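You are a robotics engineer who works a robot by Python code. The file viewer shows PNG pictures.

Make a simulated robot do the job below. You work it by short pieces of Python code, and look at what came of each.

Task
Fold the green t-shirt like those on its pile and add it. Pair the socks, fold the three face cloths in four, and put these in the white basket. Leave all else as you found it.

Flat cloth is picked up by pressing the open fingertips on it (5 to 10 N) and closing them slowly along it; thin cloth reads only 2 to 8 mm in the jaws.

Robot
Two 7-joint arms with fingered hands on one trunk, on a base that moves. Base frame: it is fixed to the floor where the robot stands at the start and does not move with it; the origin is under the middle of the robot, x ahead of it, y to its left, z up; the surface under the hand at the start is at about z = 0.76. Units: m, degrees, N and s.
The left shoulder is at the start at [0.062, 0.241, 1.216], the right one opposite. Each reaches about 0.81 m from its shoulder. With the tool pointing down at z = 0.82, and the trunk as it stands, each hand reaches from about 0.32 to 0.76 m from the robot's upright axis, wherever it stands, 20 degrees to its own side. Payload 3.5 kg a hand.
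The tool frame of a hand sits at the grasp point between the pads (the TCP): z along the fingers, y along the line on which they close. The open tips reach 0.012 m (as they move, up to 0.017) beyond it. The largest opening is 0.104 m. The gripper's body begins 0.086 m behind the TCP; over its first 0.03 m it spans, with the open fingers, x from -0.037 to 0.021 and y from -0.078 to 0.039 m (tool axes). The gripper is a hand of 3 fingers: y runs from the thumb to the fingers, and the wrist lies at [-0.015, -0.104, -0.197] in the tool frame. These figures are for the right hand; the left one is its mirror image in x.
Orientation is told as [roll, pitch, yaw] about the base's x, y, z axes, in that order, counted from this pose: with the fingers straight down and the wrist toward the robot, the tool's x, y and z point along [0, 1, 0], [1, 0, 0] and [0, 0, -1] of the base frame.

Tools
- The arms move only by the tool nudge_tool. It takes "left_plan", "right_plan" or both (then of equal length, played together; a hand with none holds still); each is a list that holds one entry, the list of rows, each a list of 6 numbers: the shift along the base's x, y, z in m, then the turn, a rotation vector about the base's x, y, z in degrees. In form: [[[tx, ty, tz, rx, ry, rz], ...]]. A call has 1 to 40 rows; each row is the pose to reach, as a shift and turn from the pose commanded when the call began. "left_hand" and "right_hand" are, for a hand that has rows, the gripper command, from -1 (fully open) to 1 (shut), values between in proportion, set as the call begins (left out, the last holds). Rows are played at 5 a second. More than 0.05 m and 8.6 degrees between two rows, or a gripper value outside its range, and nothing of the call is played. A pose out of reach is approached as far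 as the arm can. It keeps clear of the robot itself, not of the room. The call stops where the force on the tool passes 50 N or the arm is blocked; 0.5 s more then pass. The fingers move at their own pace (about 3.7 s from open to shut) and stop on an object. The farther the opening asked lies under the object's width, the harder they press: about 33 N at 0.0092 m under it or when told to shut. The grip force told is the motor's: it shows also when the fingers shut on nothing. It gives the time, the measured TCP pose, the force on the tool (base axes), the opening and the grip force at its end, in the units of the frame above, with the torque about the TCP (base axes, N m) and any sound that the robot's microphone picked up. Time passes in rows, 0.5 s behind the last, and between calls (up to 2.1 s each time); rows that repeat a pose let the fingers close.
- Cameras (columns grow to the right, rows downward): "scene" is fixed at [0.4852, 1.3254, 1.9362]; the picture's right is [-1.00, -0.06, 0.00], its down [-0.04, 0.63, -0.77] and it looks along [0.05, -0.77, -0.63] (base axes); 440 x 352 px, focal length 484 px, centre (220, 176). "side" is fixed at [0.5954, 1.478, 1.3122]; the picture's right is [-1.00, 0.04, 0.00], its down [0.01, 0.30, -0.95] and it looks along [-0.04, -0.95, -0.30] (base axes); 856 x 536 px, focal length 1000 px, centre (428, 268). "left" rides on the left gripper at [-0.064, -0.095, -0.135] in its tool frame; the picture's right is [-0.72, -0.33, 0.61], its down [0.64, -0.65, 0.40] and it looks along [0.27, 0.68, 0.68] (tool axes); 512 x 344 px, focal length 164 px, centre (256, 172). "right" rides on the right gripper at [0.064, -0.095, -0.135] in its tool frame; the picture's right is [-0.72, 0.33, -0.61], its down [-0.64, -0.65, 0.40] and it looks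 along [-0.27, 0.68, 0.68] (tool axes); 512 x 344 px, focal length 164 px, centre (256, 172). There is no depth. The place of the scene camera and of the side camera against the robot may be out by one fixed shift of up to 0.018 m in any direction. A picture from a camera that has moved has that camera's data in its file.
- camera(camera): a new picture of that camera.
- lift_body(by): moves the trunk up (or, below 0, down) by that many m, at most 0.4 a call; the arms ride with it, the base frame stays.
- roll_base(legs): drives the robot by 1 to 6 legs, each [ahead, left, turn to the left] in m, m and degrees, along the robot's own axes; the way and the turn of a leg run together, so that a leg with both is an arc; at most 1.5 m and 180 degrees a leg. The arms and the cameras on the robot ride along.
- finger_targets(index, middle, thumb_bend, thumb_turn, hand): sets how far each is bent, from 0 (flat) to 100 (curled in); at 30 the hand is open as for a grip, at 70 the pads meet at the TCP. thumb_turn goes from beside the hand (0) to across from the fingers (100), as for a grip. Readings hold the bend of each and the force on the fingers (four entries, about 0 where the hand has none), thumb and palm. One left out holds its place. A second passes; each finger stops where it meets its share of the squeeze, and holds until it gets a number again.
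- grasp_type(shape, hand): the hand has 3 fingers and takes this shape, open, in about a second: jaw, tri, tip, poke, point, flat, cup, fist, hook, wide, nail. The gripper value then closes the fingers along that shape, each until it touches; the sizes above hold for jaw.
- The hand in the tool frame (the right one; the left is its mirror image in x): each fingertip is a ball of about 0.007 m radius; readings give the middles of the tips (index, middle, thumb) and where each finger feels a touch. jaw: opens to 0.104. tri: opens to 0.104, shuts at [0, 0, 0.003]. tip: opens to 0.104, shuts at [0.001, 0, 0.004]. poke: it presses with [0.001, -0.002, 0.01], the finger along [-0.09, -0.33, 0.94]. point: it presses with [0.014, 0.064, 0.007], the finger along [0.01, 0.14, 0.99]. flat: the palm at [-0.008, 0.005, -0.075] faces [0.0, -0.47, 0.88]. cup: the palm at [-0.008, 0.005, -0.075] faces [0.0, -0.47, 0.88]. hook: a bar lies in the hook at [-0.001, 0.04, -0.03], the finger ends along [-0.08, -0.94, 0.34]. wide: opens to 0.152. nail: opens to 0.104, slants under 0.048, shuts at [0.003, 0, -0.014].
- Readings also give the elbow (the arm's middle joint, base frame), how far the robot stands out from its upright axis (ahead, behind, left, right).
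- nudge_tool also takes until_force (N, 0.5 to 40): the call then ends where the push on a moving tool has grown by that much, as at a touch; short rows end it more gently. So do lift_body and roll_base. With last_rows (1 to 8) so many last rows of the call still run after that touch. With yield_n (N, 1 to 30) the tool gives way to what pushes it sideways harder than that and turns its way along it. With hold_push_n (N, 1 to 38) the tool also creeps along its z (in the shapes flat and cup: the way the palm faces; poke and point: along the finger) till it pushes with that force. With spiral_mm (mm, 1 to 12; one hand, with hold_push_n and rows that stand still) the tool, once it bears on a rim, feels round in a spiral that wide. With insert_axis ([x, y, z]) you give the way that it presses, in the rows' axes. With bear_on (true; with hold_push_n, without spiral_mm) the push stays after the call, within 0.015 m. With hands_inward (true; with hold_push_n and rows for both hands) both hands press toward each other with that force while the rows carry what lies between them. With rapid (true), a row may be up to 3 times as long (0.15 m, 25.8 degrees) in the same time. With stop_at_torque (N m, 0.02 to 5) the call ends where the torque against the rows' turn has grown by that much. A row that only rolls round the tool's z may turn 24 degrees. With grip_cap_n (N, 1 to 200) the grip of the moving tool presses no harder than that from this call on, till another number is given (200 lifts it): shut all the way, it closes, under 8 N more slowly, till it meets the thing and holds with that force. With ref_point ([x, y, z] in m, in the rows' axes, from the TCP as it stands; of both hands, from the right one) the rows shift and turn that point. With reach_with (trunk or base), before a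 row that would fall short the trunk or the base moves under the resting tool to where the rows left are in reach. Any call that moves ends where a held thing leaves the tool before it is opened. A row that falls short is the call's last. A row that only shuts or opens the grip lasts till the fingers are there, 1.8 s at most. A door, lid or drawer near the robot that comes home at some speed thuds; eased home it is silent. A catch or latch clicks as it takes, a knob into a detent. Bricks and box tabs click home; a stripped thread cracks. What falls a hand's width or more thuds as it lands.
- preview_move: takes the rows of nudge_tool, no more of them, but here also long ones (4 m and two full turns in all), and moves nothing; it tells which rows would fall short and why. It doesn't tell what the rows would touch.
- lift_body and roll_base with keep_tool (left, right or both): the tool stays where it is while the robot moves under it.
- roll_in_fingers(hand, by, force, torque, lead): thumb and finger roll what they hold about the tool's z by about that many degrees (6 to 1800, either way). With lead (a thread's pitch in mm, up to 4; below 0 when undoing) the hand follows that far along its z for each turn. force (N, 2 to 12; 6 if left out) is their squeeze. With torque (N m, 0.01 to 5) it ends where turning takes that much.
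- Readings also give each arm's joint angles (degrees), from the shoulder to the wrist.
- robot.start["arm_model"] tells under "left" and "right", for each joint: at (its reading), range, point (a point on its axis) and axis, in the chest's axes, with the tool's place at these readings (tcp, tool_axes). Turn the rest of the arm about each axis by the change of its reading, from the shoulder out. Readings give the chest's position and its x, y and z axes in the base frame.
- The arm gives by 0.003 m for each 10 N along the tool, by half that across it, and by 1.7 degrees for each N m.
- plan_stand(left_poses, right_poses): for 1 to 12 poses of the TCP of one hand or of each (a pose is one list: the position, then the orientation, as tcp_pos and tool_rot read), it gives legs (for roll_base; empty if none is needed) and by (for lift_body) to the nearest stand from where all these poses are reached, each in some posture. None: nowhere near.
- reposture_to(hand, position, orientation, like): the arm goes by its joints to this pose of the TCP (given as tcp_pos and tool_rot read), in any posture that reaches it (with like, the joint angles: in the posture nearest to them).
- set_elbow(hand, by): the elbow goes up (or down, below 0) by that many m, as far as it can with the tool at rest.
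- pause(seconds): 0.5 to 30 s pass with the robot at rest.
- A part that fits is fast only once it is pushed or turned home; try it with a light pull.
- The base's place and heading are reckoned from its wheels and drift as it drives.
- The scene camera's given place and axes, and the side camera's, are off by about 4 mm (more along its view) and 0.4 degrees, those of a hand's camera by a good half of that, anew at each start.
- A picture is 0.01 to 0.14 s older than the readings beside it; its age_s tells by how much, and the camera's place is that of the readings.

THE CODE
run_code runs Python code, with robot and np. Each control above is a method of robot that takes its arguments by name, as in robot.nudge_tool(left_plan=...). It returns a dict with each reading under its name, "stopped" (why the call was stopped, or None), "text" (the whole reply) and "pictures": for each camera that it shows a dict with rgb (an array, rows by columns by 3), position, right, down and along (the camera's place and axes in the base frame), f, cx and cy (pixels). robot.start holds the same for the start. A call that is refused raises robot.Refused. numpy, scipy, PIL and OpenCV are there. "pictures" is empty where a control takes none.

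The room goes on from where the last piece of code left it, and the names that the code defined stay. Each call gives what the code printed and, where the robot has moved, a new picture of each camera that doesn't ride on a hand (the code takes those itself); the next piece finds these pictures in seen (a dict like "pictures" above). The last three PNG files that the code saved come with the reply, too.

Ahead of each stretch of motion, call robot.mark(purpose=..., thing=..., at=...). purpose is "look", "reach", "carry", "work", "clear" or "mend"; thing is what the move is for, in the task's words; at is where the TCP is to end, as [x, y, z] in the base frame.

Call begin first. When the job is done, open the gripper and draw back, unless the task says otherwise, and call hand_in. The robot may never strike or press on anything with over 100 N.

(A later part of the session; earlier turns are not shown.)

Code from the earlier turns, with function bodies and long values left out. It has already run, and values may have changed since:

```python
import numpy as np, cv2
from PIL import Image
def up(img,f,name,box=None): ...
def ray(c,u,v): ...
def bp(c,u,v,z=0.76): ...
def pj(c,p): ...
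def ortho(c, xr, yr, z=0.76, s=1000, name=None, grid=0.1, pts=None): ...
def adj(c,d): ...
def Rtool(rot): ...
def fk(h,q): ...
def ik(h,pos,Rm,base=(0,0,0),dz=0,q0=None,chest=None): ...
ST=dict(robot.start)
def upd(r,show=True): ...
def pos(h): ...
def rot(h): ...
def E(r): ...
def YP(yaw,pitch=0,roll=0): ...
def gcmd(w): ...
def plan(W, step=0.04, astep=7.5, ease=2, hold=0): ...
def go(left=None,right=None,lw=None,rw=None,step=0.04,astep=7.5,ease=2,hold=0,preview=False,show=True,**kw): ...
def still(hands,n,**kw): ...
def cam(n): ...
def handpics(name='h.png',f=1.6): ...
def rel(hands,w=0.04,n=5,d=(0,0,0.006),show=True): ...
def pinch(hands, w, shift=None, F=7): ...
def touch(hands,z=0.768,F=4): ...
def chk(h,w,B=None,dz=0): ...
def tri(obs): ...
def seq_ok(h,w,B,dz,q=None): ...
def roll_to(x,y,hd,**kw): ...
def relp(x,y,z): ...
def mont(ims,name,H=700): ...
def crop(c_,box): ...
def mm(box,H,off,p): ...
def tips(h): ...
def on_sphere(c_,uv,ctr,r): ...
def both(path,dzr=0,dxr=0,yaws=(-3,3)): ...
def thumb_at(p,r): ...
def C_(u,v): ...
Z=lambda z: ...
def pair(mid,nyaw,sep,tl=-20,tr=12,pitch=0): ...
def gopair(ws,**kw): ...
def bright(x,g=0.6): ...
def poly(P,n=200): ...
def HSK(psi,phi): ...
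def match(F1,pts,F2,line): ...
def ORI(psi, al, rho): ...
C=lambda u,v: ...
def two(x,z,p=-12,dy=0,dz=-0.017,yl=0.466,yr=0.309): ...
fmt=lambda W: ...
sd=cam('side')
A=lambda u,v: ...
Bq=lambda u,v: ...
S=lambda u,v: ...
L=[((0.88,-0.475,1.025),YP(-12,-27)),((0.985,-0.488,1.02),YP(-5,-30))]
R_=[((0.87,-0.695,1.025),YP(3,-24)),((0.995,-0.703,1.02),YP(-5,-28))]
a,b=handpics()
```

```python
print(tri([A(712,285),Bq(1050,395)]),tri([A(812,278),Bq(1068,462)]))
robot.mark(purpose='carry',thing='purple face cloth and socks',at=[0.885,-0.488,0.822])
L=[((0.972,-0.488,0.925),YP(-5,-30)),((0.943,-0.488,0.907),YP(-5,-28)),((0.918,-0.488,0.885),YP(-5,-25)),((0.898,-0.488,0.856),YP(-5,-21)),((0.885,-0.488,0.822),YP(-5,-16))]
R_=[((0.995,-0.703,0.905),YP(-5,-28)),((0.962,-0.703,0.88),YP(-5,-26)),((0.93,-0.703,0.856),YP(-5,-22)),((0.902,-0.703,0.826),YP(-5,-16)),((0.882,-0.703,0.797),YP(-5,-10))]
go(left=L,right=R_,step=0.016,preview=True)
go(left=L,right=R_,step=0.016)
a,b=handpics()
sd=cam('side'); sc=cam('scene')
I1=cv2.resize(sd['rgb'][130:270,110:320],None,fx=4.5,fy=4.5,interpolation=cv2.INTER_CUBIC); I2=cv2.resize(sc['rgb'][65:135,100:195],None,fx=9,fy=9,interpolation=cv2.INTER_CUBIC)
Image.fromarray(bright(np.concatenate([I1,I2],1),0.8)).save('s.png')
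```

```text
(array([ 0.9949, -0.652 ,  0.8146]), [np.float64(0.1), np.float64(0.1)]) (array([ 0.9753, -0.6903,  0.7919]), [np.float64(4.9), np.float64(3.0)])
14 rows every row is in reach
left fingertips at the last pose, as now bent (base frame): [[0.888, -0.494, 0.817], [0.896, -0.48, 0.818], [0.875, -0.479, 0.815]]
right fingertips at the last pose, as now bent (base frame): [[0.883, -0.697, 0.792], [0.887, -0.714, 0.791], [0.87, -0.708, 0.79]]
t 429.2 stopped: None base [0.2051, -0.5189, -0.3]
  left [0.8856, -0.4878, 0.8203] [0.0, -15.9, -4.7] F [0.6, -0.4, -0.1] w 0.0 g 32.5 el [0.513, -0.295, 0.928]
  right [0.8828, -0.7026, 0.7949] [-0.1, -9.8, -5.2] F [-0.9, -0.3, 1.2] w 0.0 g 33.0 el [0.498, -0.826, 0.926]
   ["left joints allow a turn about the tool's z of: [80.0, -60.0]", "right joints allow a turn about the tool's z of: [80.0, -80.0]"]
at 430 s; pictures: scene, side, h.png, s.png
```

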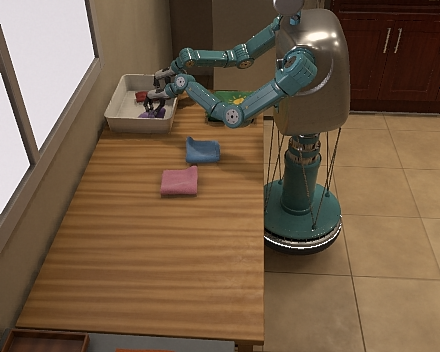

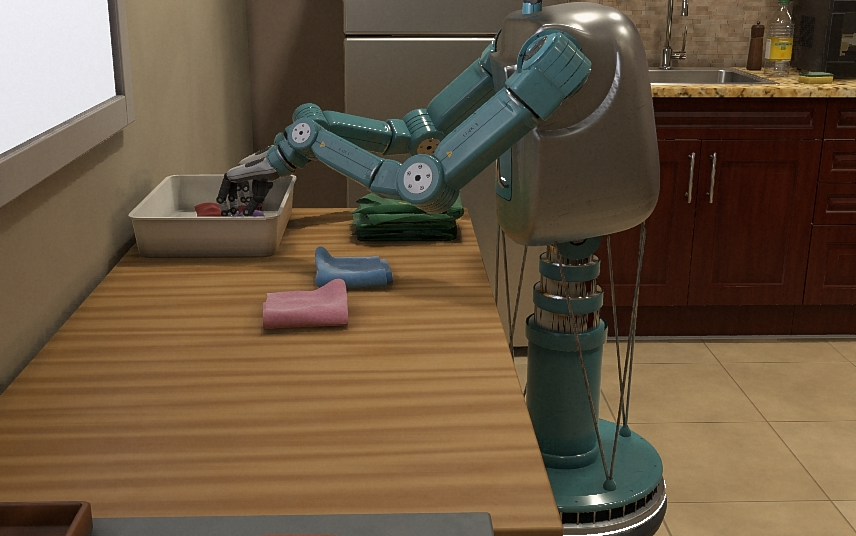

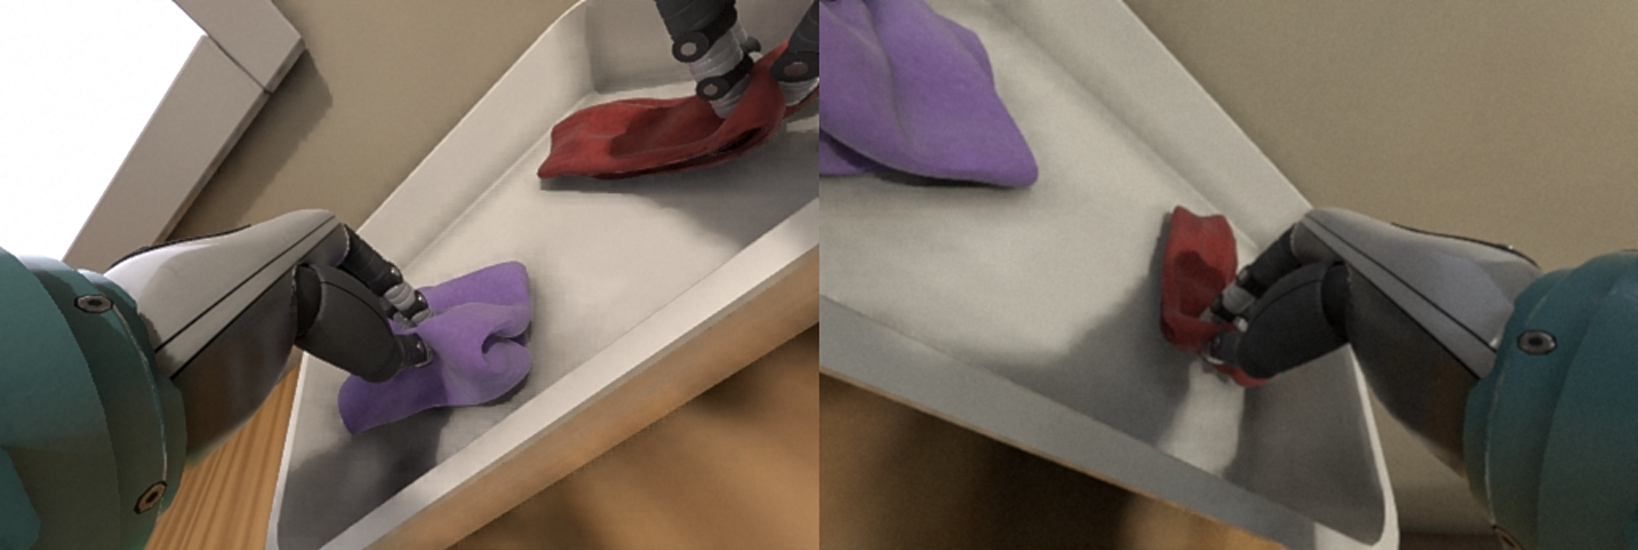

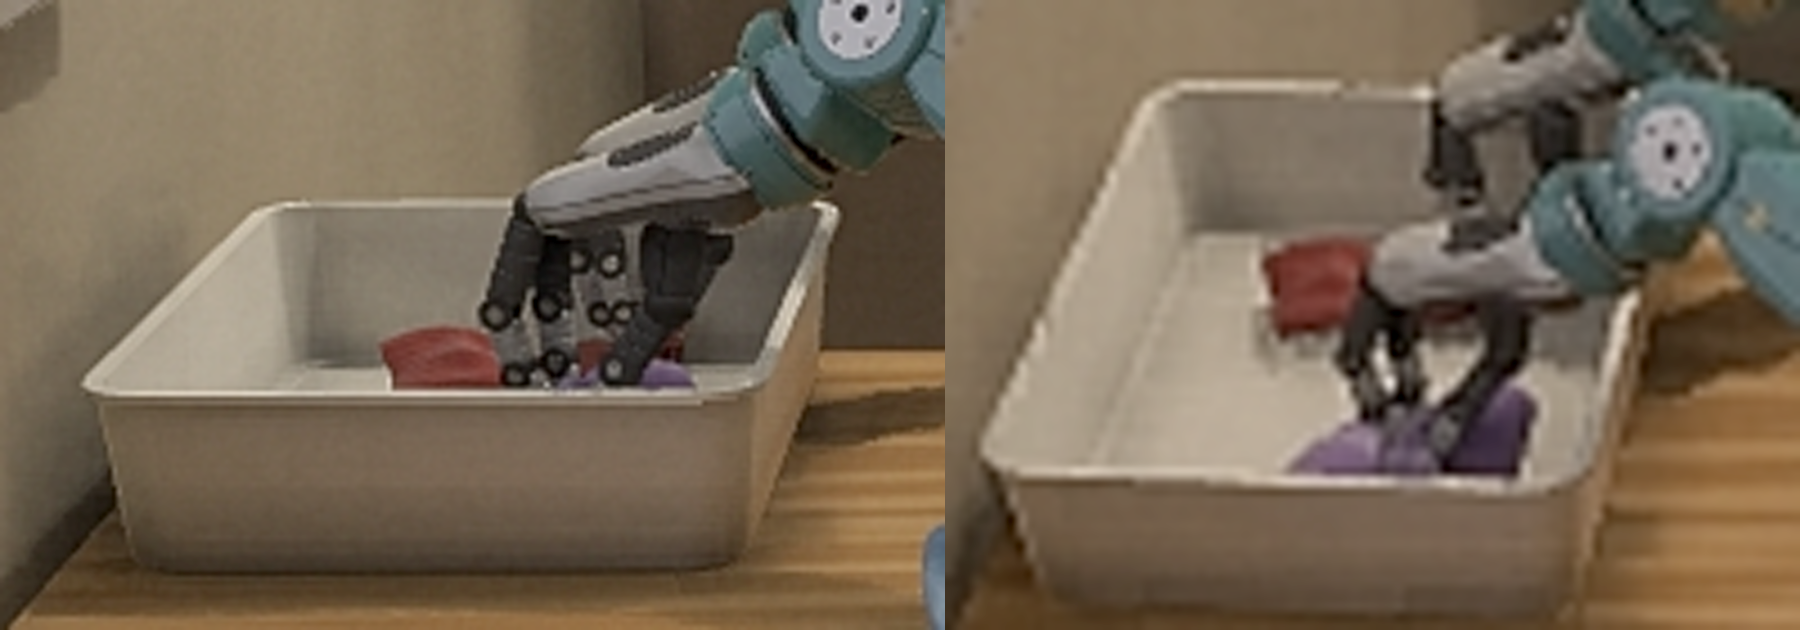

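```python
a=cam('left'); b=cam('right')
up(bright(a['rgb'][150:290,195:350],0.7),7,'a.png')
up(bright(b['rgb'][0:140,0:160],0.7),7,'b.png')
ortho(a,(0.78,1.08),(-0.60,-0.38),z=0.775,s=3000,name='o1.png',grid=0.05)
ortho(b,(0.78,1.08),(-0.60,-0.38),z=0.775,s=3000,name='o2.png',grid=0.05)
Image.fromarray(np.concatenate([np.array(Image.open('o1.png')),np.array(Image.open('o2.png'))],1)).save('o.png')
Image.open('a.png').save('a.png'); Image.open('b.png').save('b.png')
print(a['position'],b['position'])
```

```text
[ 0.7529 -0.5409  0.9254] [ 0.7728 -0.6279  0.9125]
at 430 s; pictures: o.png, a.png, b.png
```

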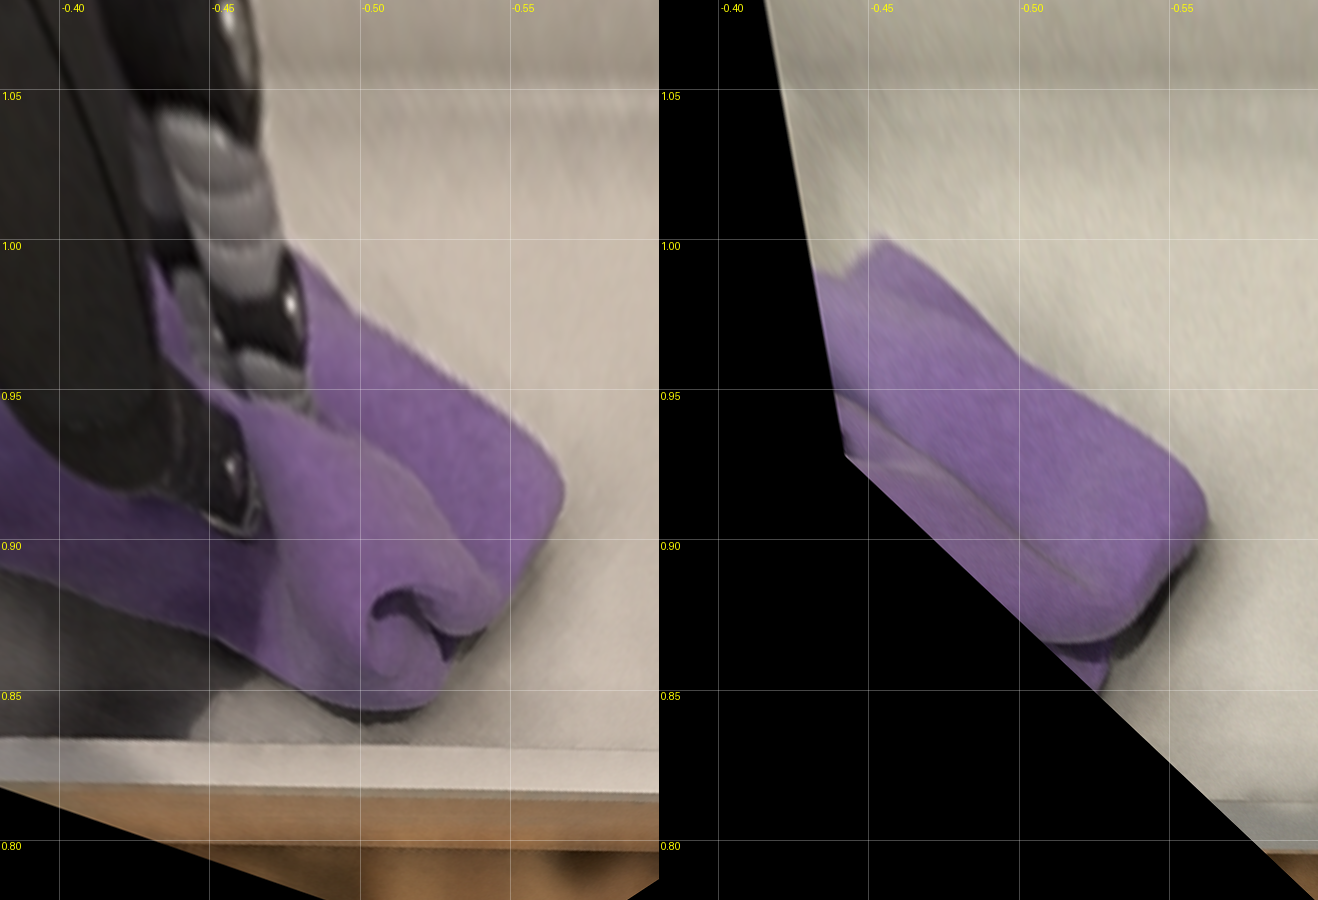

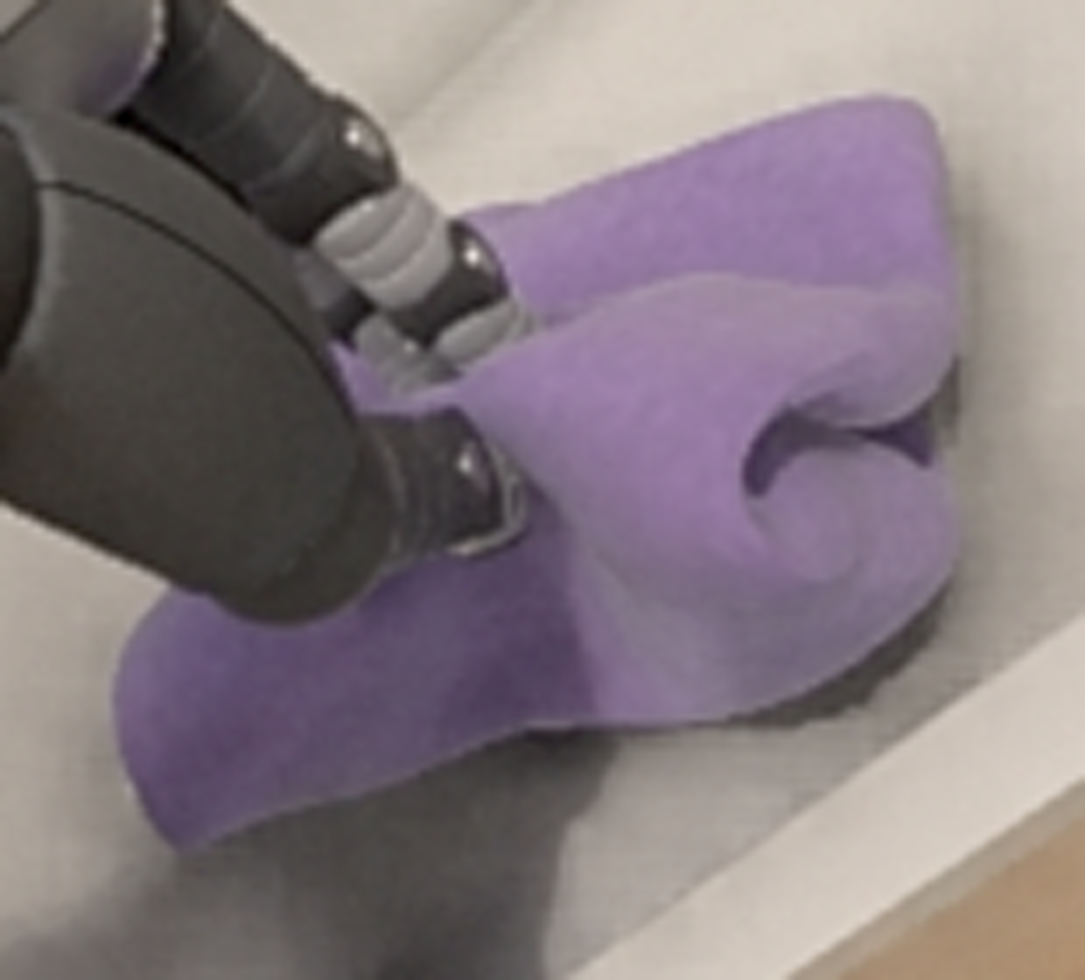

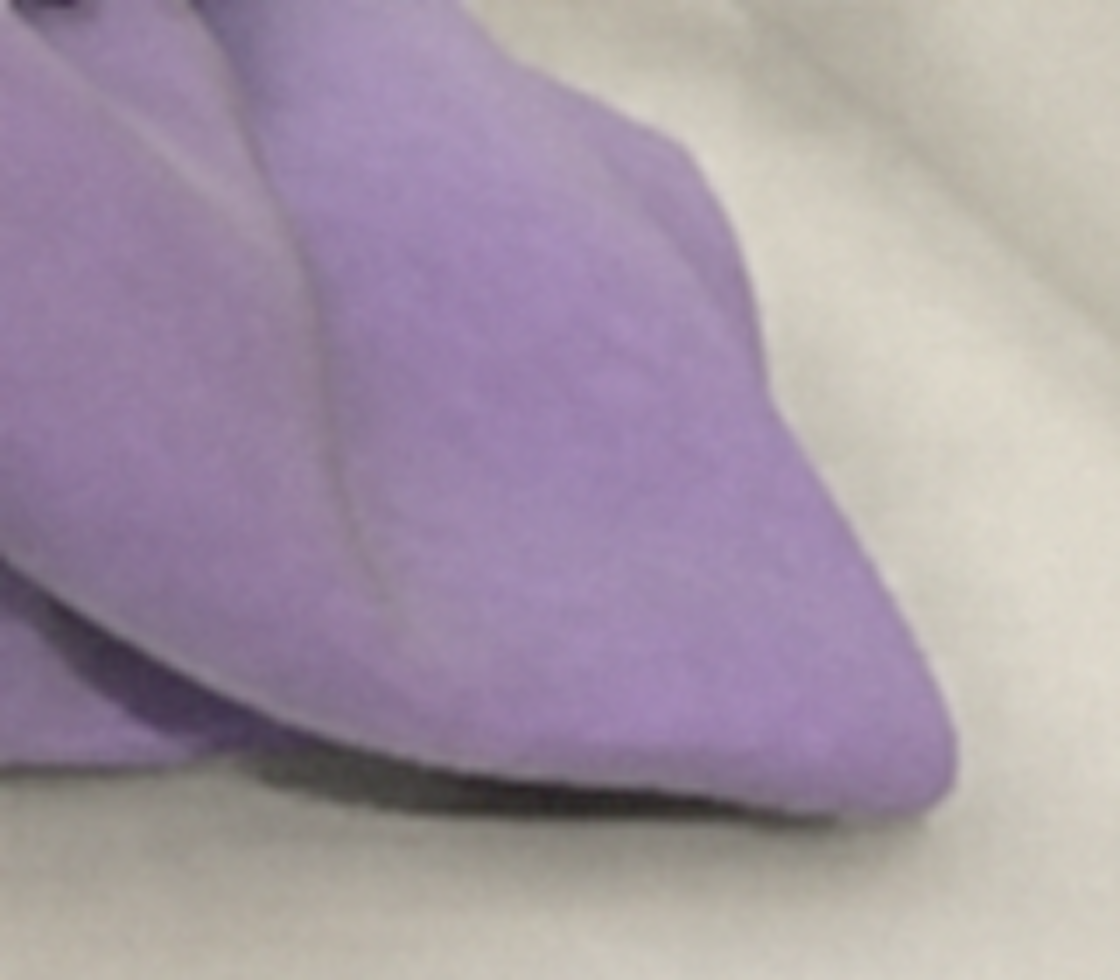

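```python
robot.mark(purpose='clear',thing='socks',at=[0.86,-0.70,0.90])
go(right=[((0.876,-0.703,0.795),YP(-5,-8)),((0.868,-0.703,0.803),YP(-5,-5))],rw=0.034,step=0.003,astep=2,ease=0,show=False)
R_=[((0.862,-0.703,0.84),YP(-5,-5)),((0.87,-0.70,0.905),YP(5,-12))]
L=[((0.876,-0.485,0.808),YP(3,-12)),((0.868,-0.483,0.797),YP(12,-8))]
robot.mark(purpose='carry',thing='purple face cloth',at=[0.868,-0.483,0.797])
go(left=L,right=R_,step=0.02,astep=3,preview=True)
go(left=L,right=R_,step=0.02,astep=3)
a,b=handpics()
```

```text
10 rows every row is in reach
left fingertips at the last pose, as now bent (base frame): [[0.871, -0.488, 0.794], [0.874, -0.472, 0.793], [0.853, -0.478, 0.793]]
right fingertips at the last pose, as now bent (base frame): [[0.894, -0.691, 0.906], [0.895, -0.708, 0.906], [0.846, -0.702, 0.896]]
t 434.1 stopped: None base [0.2051, -0.5189, -0.3]
  left [0.8684, -0.4822, 0.7966] [0.3, -8.4, 11.7] F [1.1, -0.2, 1.0] w 0.0 g 33.1 el [0.531, -0.307, 0.951]
  right [0.8703, -0.6996, 0.9049] [0.1, -12.2, 5.0] F [-1.6, -0.9, 0.6] w 0.0329 g 0.0 el [0.512, -0.856, 0.954]
   ["left joints allow a turn about the tool's z of: [90.0, -40.0]", "right joints allow a turn about the tool's z of: [110.0, -100.0]"]
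at 434 s; pictures: scene, side, h.png
```

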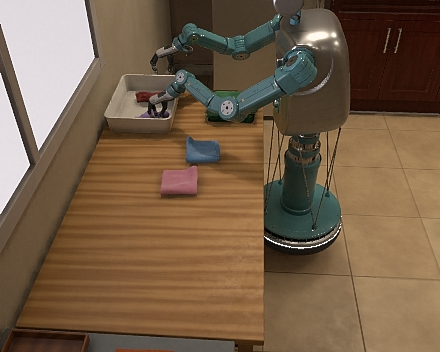

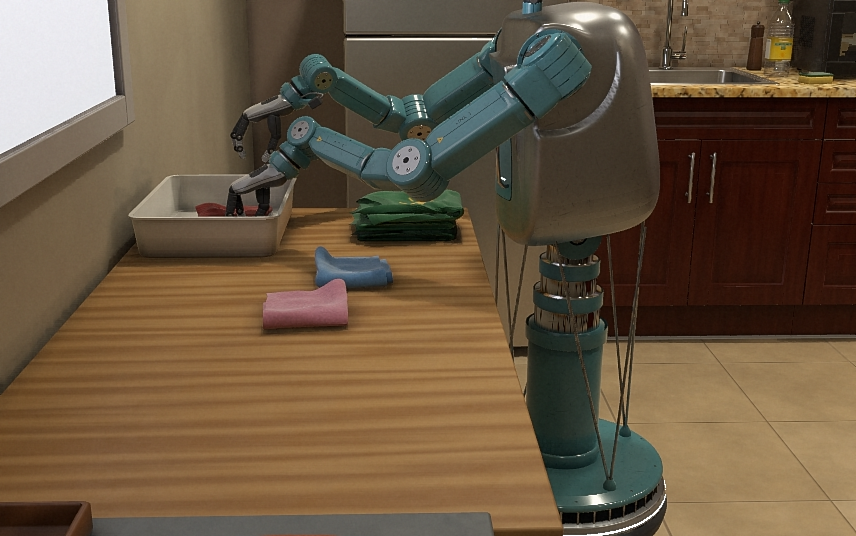

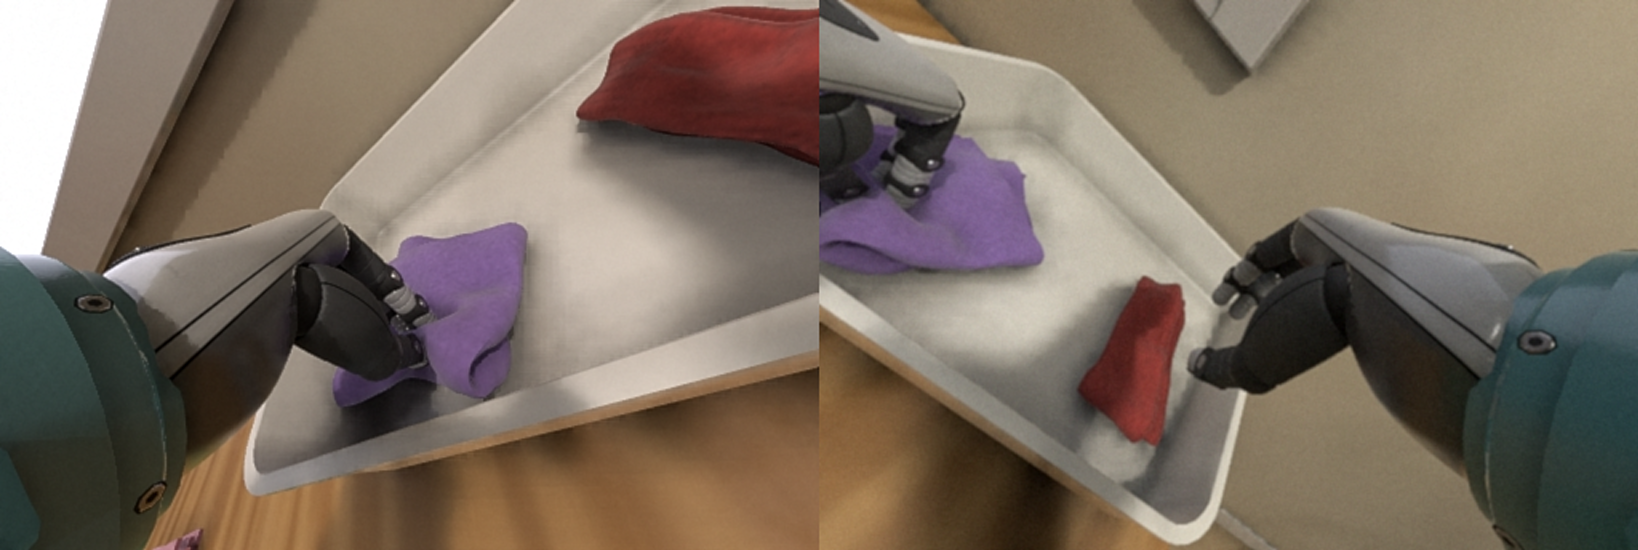

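```python
robot.mark(purpose='clear',thing='purple face cloth',at=[0.86,-0.47,0.90])
go(left=[((0.866,-0.482,0.799),YP(12,-5)),((0.865,-0.482,0.812),YP(12,-2))],lw=0.036,step=0.003,astep=2,ease=0,show=False)
go(left=[((0.863,-0.48,0.85),YP(10,-2)),((0.85,-0.46,0.905),YP(-10,-8))],step=0.025)
a,b=handpics()
ortho(a,(0.78,1.08),(-0.78,-0.38),z=0.778,s=2000,name='o1.png',grid=0.05)
ortho(b,(0.78,1.08),(-0.78,-0.38),z=0.778,s=2000,name='o2.png',grid=0.05)
Image.fromarray(np.concatenate([np.array(Image.open('o1.png')),np.array(Image.open('o2.png'))],1)).save('o.png')
up(bright(b['rgb'][60:200,0:170],0.7),7,'b.png'); Image.open('h.png').save('h.png')
```

```text
t 437.6 stopped: None base [0.2051, -0.5189, -0.3]
  left [0.8506, -0.4594, 0.9055] [0.4, -8.3, -9.9] F [0.6, 0.4, -0.3] w 0.0329 g 0.0 el [0.547, -0.234, 0.9769]
  right [0.8702, -0.6995, 0.905] [0.1, -12.2, 5.0] F [-1.8, -1.0, 0.5] w 0.0329 g 0.0 el [0.512, -0.856, 0.954]
   ["left joints allow a turn about the tool's z of: [90.0, -90.0]"]
at 438 s; pictures: scene, side, o.png, b.png, h.png
```

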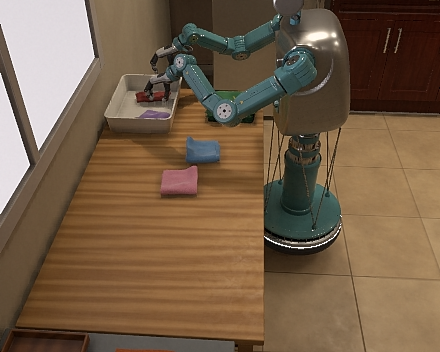

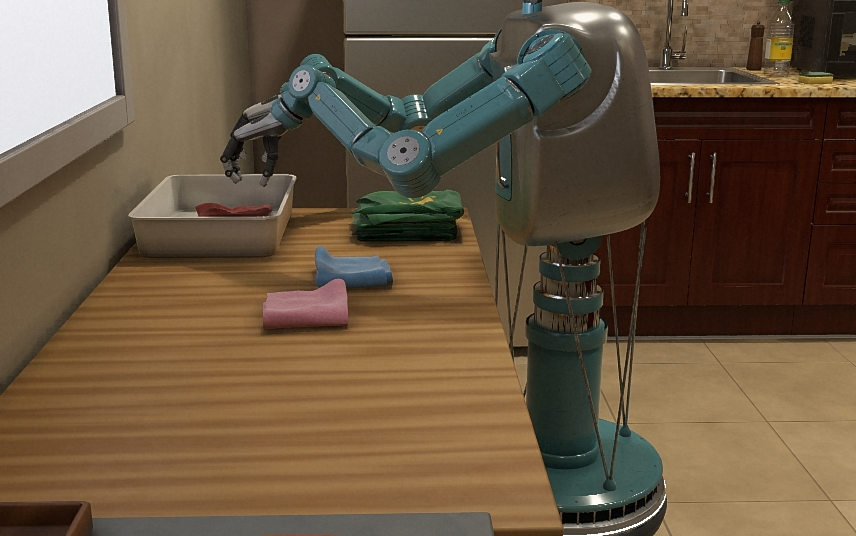

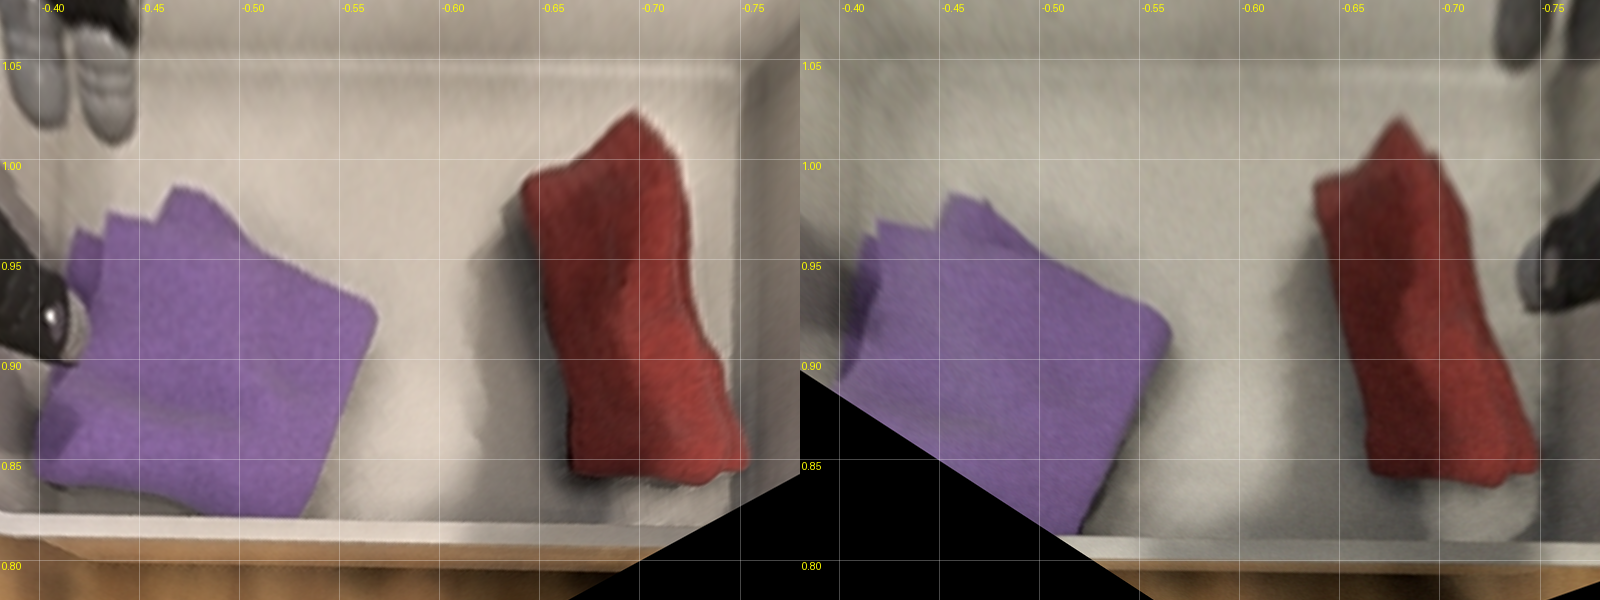

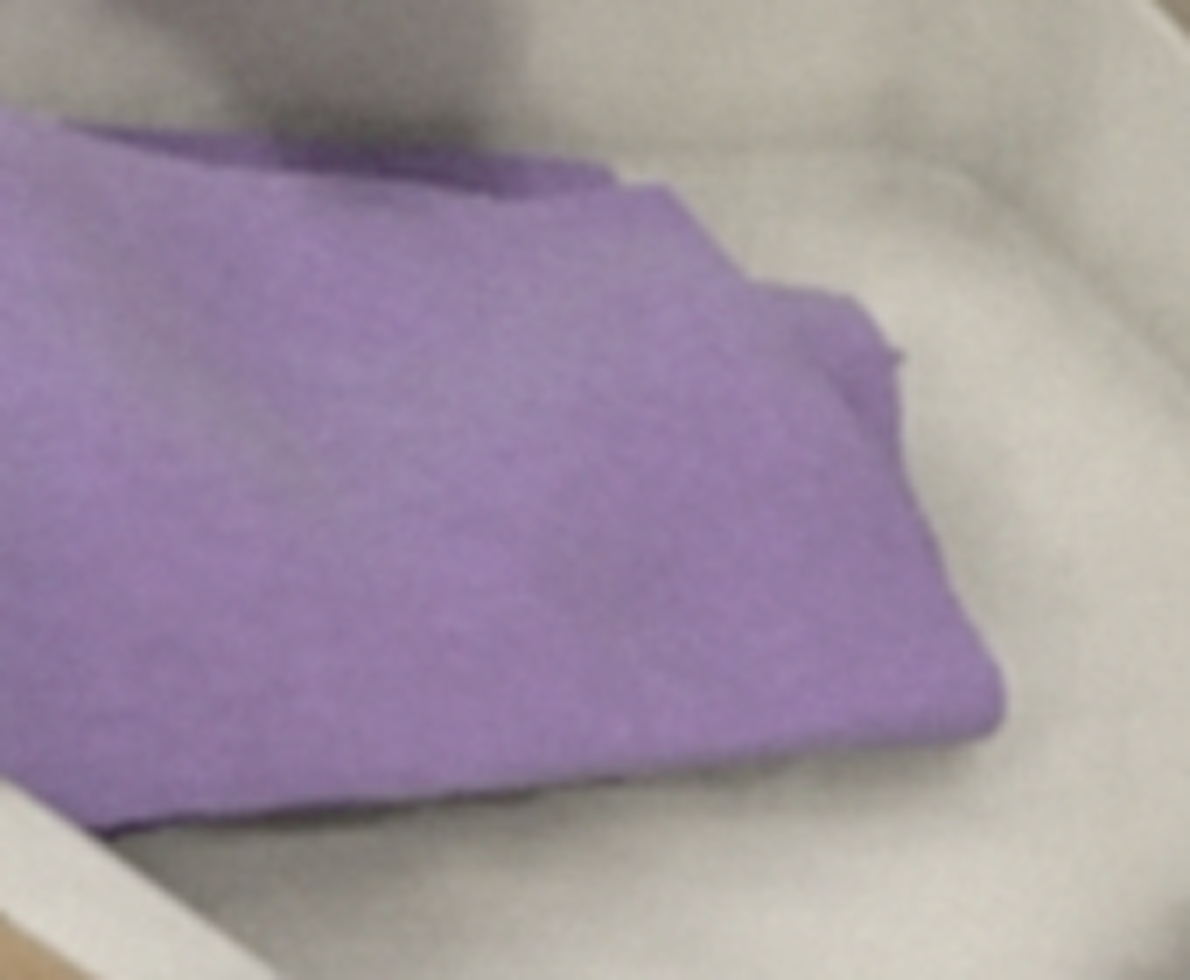

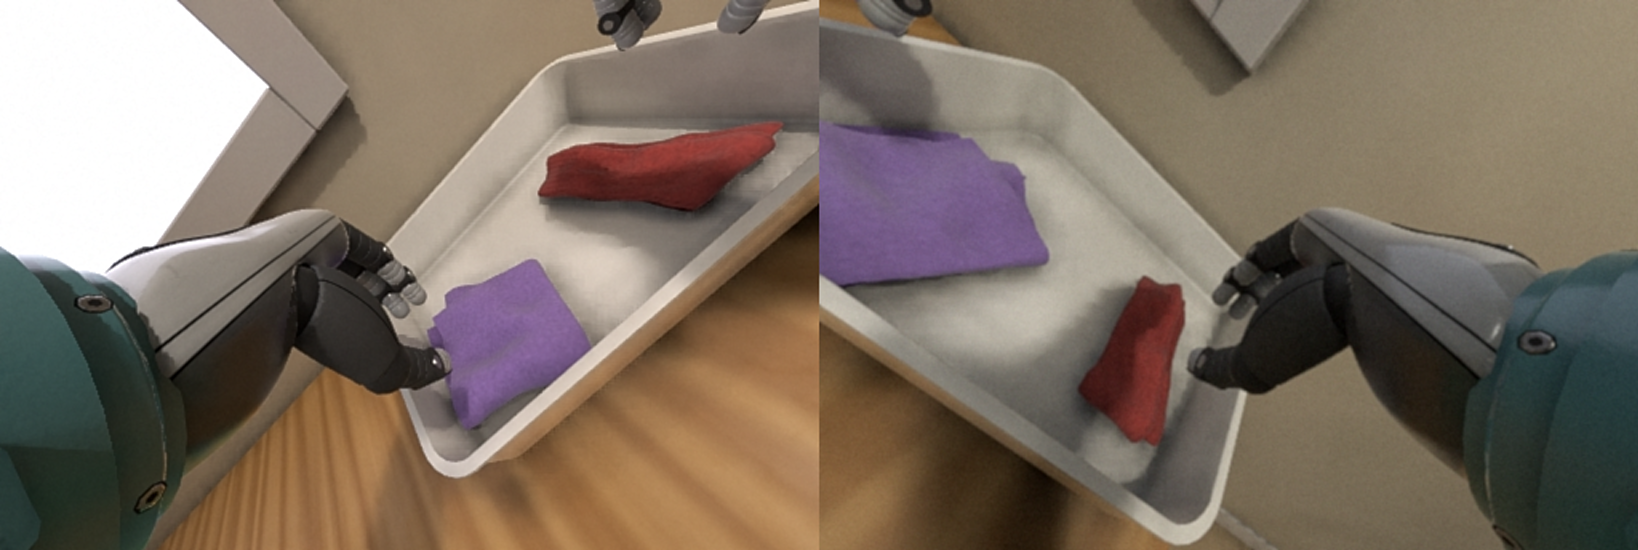

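```python
a=cam('left'); b=cam('right')
up(bright(a['rgb'][150:280,250:380],0.8),8,'a.png')
up(bright(b['rgb'][65:185,30:160],0.8),8,'b.png')
```

```text
at 438 s; pictures: a.png, b.png
```

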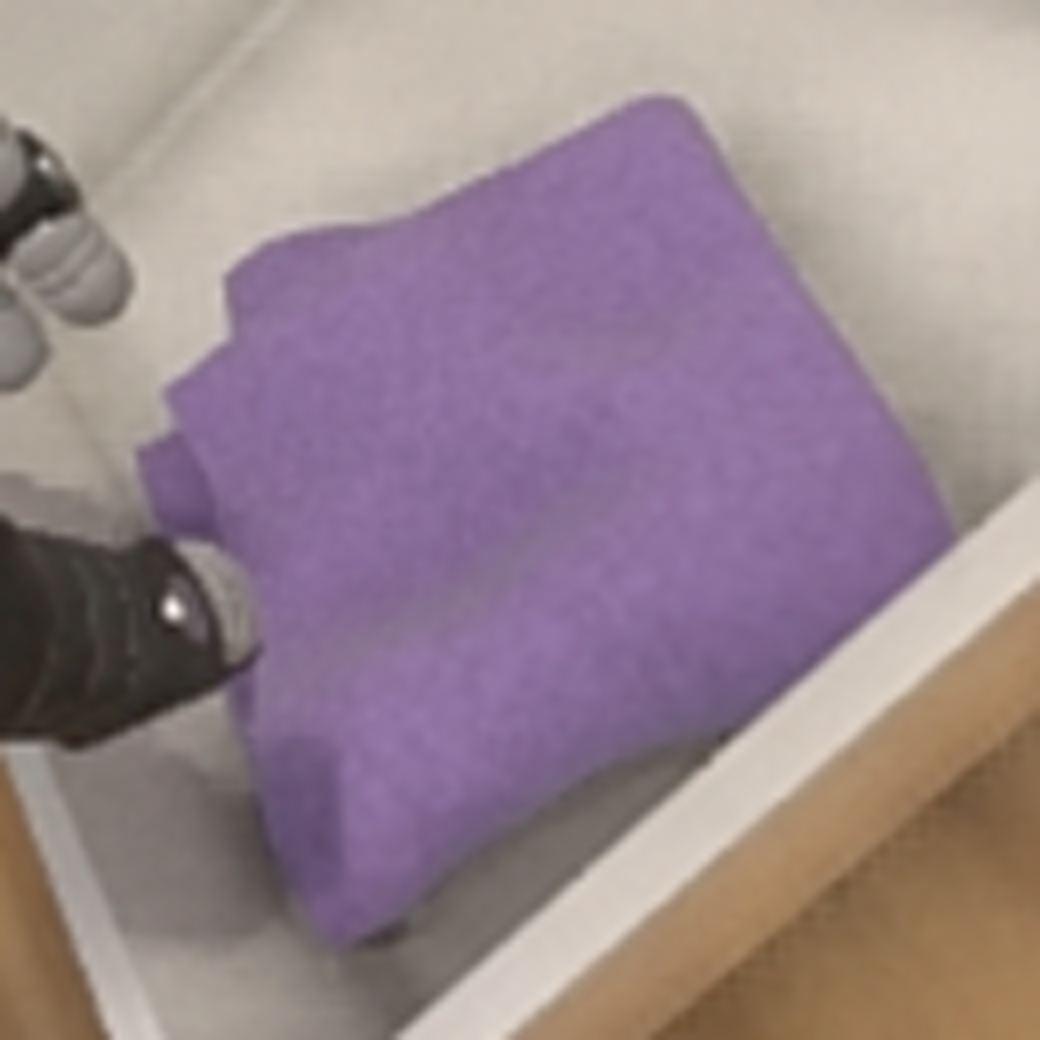

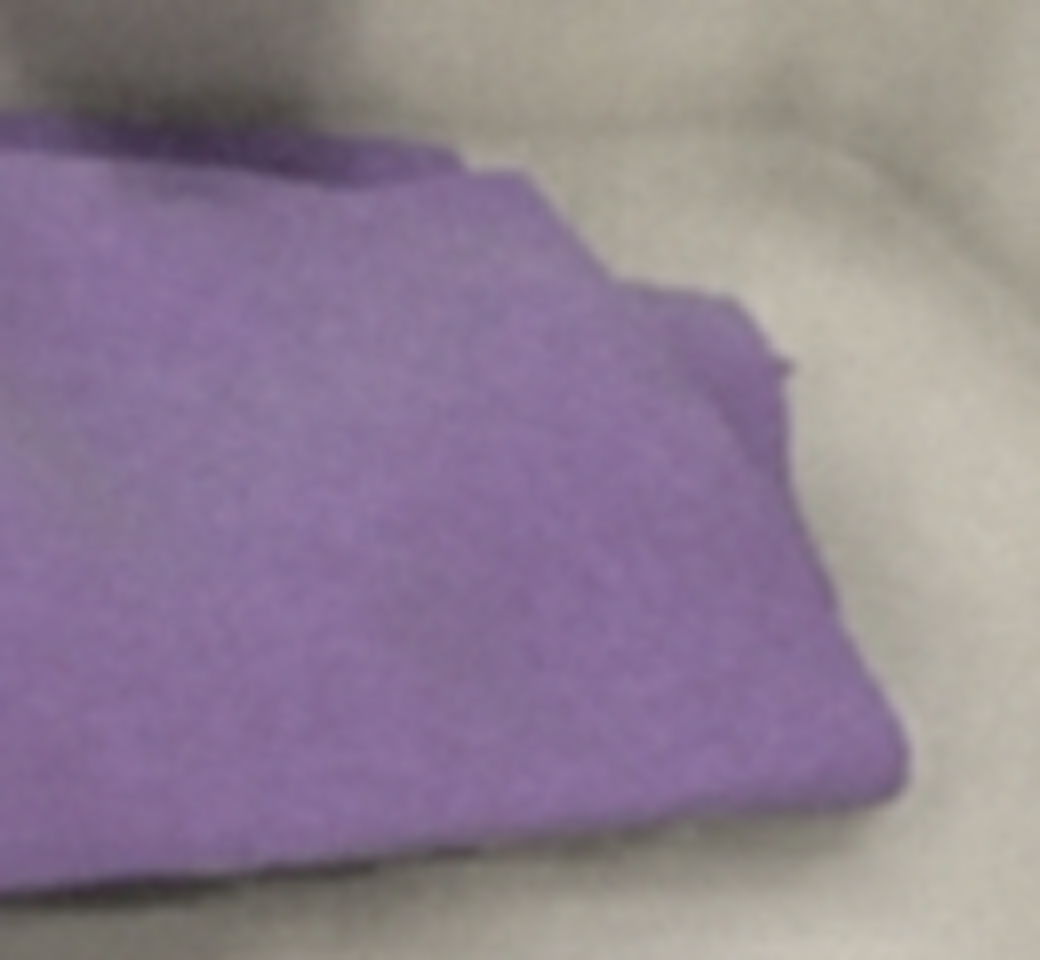

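```python
A=lambda u,v:(a,(250+u/8,150+v/8)); Bq=lambda u,v:(b,(30+u/8,65+v/8))
print('bottom',tri([A(137,455),Bq(450,148)]))
print('top',tri([A(163,392),Bq(522,173)]))
print('inner1',tri([A(225,277),Bq(735,298)]))
print('inner2',bp(b,30+793/8,65+367/8,0.773))
print('closed end',tri([A(680,98),Bq(905,790)]))
print('spine open end',bp(a,250+335/8,150+945/8,0.785))
```

```text
bottom (array([ 0.9537, -0.4221,  0.7884]), [np.float64(0.3), np.float64(0.5)])
top (array([ 0.9491, -0.4408,  0.8012]), [np.float64(0.5), np.float64(0.6)])
inner1 (array([ 0.9656, -0.4697,  0.7969]), [np.float64(0.4), np.float64(0.5)])
inner2 [ 0.98454539 -0.47035167  0.773     ]
closed end (array([ 0.9138, -0.5672,  0.7844]), [np.float64(1.1), np.float64(1.3)])
spine open end [ 0.83827893 -0.40234364  0.785     ]
at 438 s; pictures: none, as the robot has not moved
```

```python
robot.mark(purpose='mend',thing='purple face cloth',at=[0.886,-0.483,0.787])
L=[((0.882,-0.48,0.85),YP(-16,0)),((0.886,-0.483,0.803),YP(-16,0))]
go(left=L,step=0.025,preview=True)
go(left=L,lw=0.055,step=0.025)
touch(['left'])
still(['left'],2,hold_push_n=10)
a,b=handpics()
```

```text
7 rows every row is in reach
left fingertips at the last pose, as now bent (base frame): [[0.908, -0.496, 0.798], [0.913, -0.48, 0.798], [0.861, -0.475, 0.799]]
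t 439.4 stopped: None base [0.2051, -0.5189, -0.3]
  left [0.8857, -0.4841, 0.8027] [-0.4, 0.2, -16.0] F [0.6, 0.0, 0.6] w 0.0539 g 0.0 el [0.556, -0.288, 0.985]
  right [0.8703, -0.6995, 0.9049] [0.1, -12.2, 5.0] F [-1.8, -1.0, 0.6] w 0.0329 g 0.2 el [0.512, -0.856, 0.954]
   ["left joints allow a turn about the tool's z of: [40.0, -50.0]"]
t 440.7 stopped: stopped in row 4 (left hand): the force on the tool changed by as much as was asked; the commanded pose now lies on the row's line, as far along as the tool got base [0.2051, -0.5189, -0.3]
  left [0.8862, -0.4838, 0.7938] [-0.4, 0.0, -15.9] F [0.5, -0.8, 2.6] w 0.0553 g 0.0 el [0.554, -0.29, 0.982]
  right [0.87, -0.6995, 0.905] [0.1, -12.2, 5.0] F [-1.7, -0.9, 0.4] w 0.0329 g 0.0 el [0.512, -0.856, 0.954]
   ["left joints allow a turn about the tool's z of: [40.0, -50.0]", "stopped in row 4 (left hand): the force on the tool changed by as much as was asked; the commanded pose now lies on the row's line, as far along as the tool got"]
t 441.5 stopped: None base [0.2051, -0.5189, -0.3]
  left [0.8865, -0.484, 0.7917] [-0.4, -0.2, -16.0] F [-0.1, -1.3, 5.7] w 0.0553 g 0.2 el [0.553, -0.291, 0.981]
  right [0.8699, -0.6996, 0.9051] [0.1, -12.2, 5.0] F [-1.7, -1.1, 0.4] w 0.0329 g 0.1 el [0.512, -0.856, 0.954]
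   ["left joints allow a turn about the tool's z of: [40.0, -50.0]"]
at 442 s; pictures: scene, side, h.png
```

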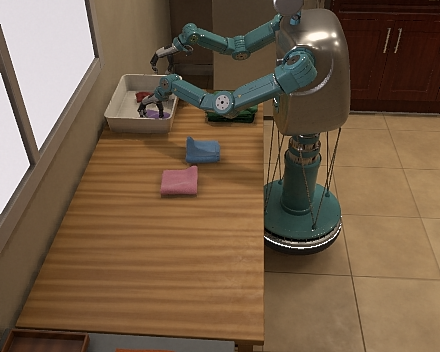

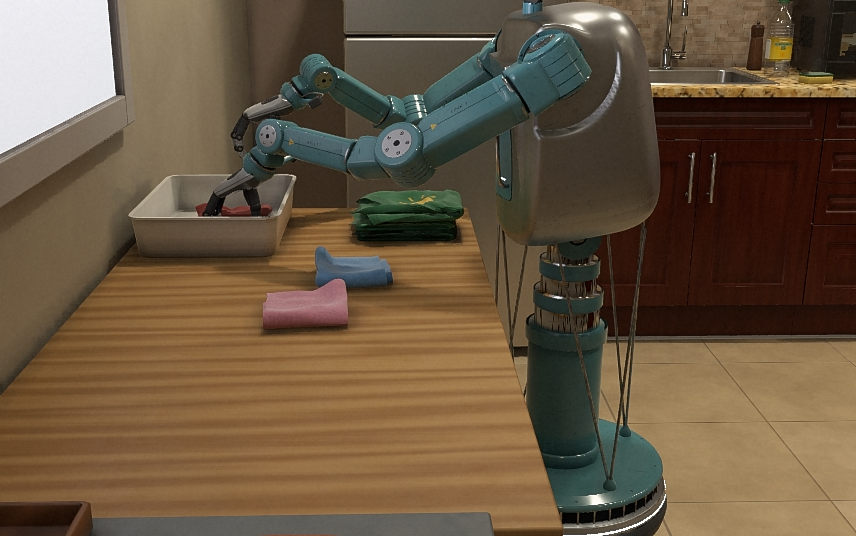

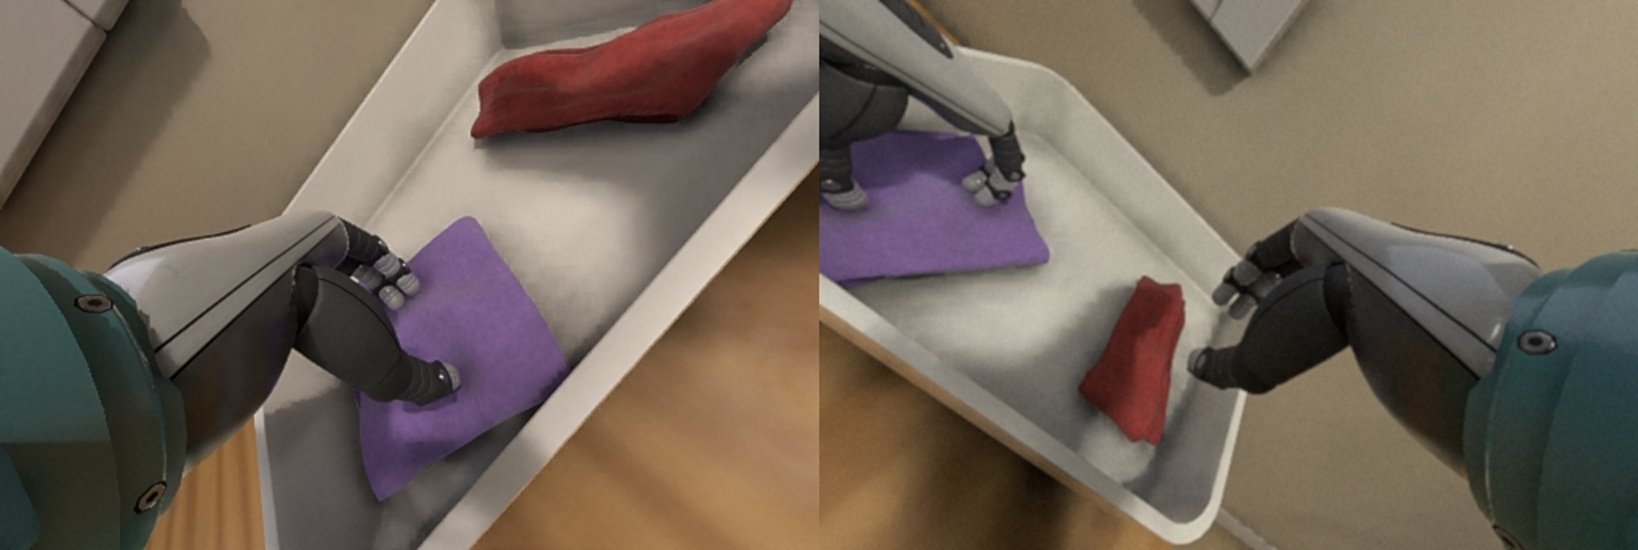

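```python
pinch(['left'],0.055,None,F=10)
b1=cam('right')
go(left=[((0.89,-0.487,0.85),YP(-16,-3))],step=0.015)
a,b=handpics()
up(np.concatenate([bright(b1['rgb'][20:200,0:180],0.8),bright(b['rgb'][0:180,0:180],0.8)],1),4.5,'b.png')
```

```text
t 445.8 stopped: None base [0.2052, -0.5188, -0.3]
  left [0.8881, -0.4844, 0.789] [-0.4, -0.8, -16.0] F [2.0, -0.2, 9.2] w 0.0189 g 32.6 el [0.553, -0.291, 0.98]
  right [0.8699, -0.6995, 0.9053] [0.1, -12.2, 5.0] F [-1.8, -1.0, 0.5] w 0.0329 g 0.1 el [0.512, -0.856, 0.954]
   ["left joints allow a turn about the tool's z of: [40.0, -50.0]"]
t 447.3 stopped: None base [0.2051, -0.5189, -0.3]
  left [0.8873, -0.4858, 0.844] [0.0, -2.1, -15.9] F [0.8, -0.1, -0.3] w 0.0178 g 32.8 el [0.559, -0.281, 0.99]
  right [0.8703, -0.6994, 0.9051] [0.1, -12.2, 5.0] F [-1.4, -0.8, 0.5] w 0.0329 g 0.0 el [0.512, -0.856, 0.954]
   ["left joints allow a turn about the tool's z of: [50.0, -60.0]"]
at 447 s; pictures: scene, side, h.png, b.png
```

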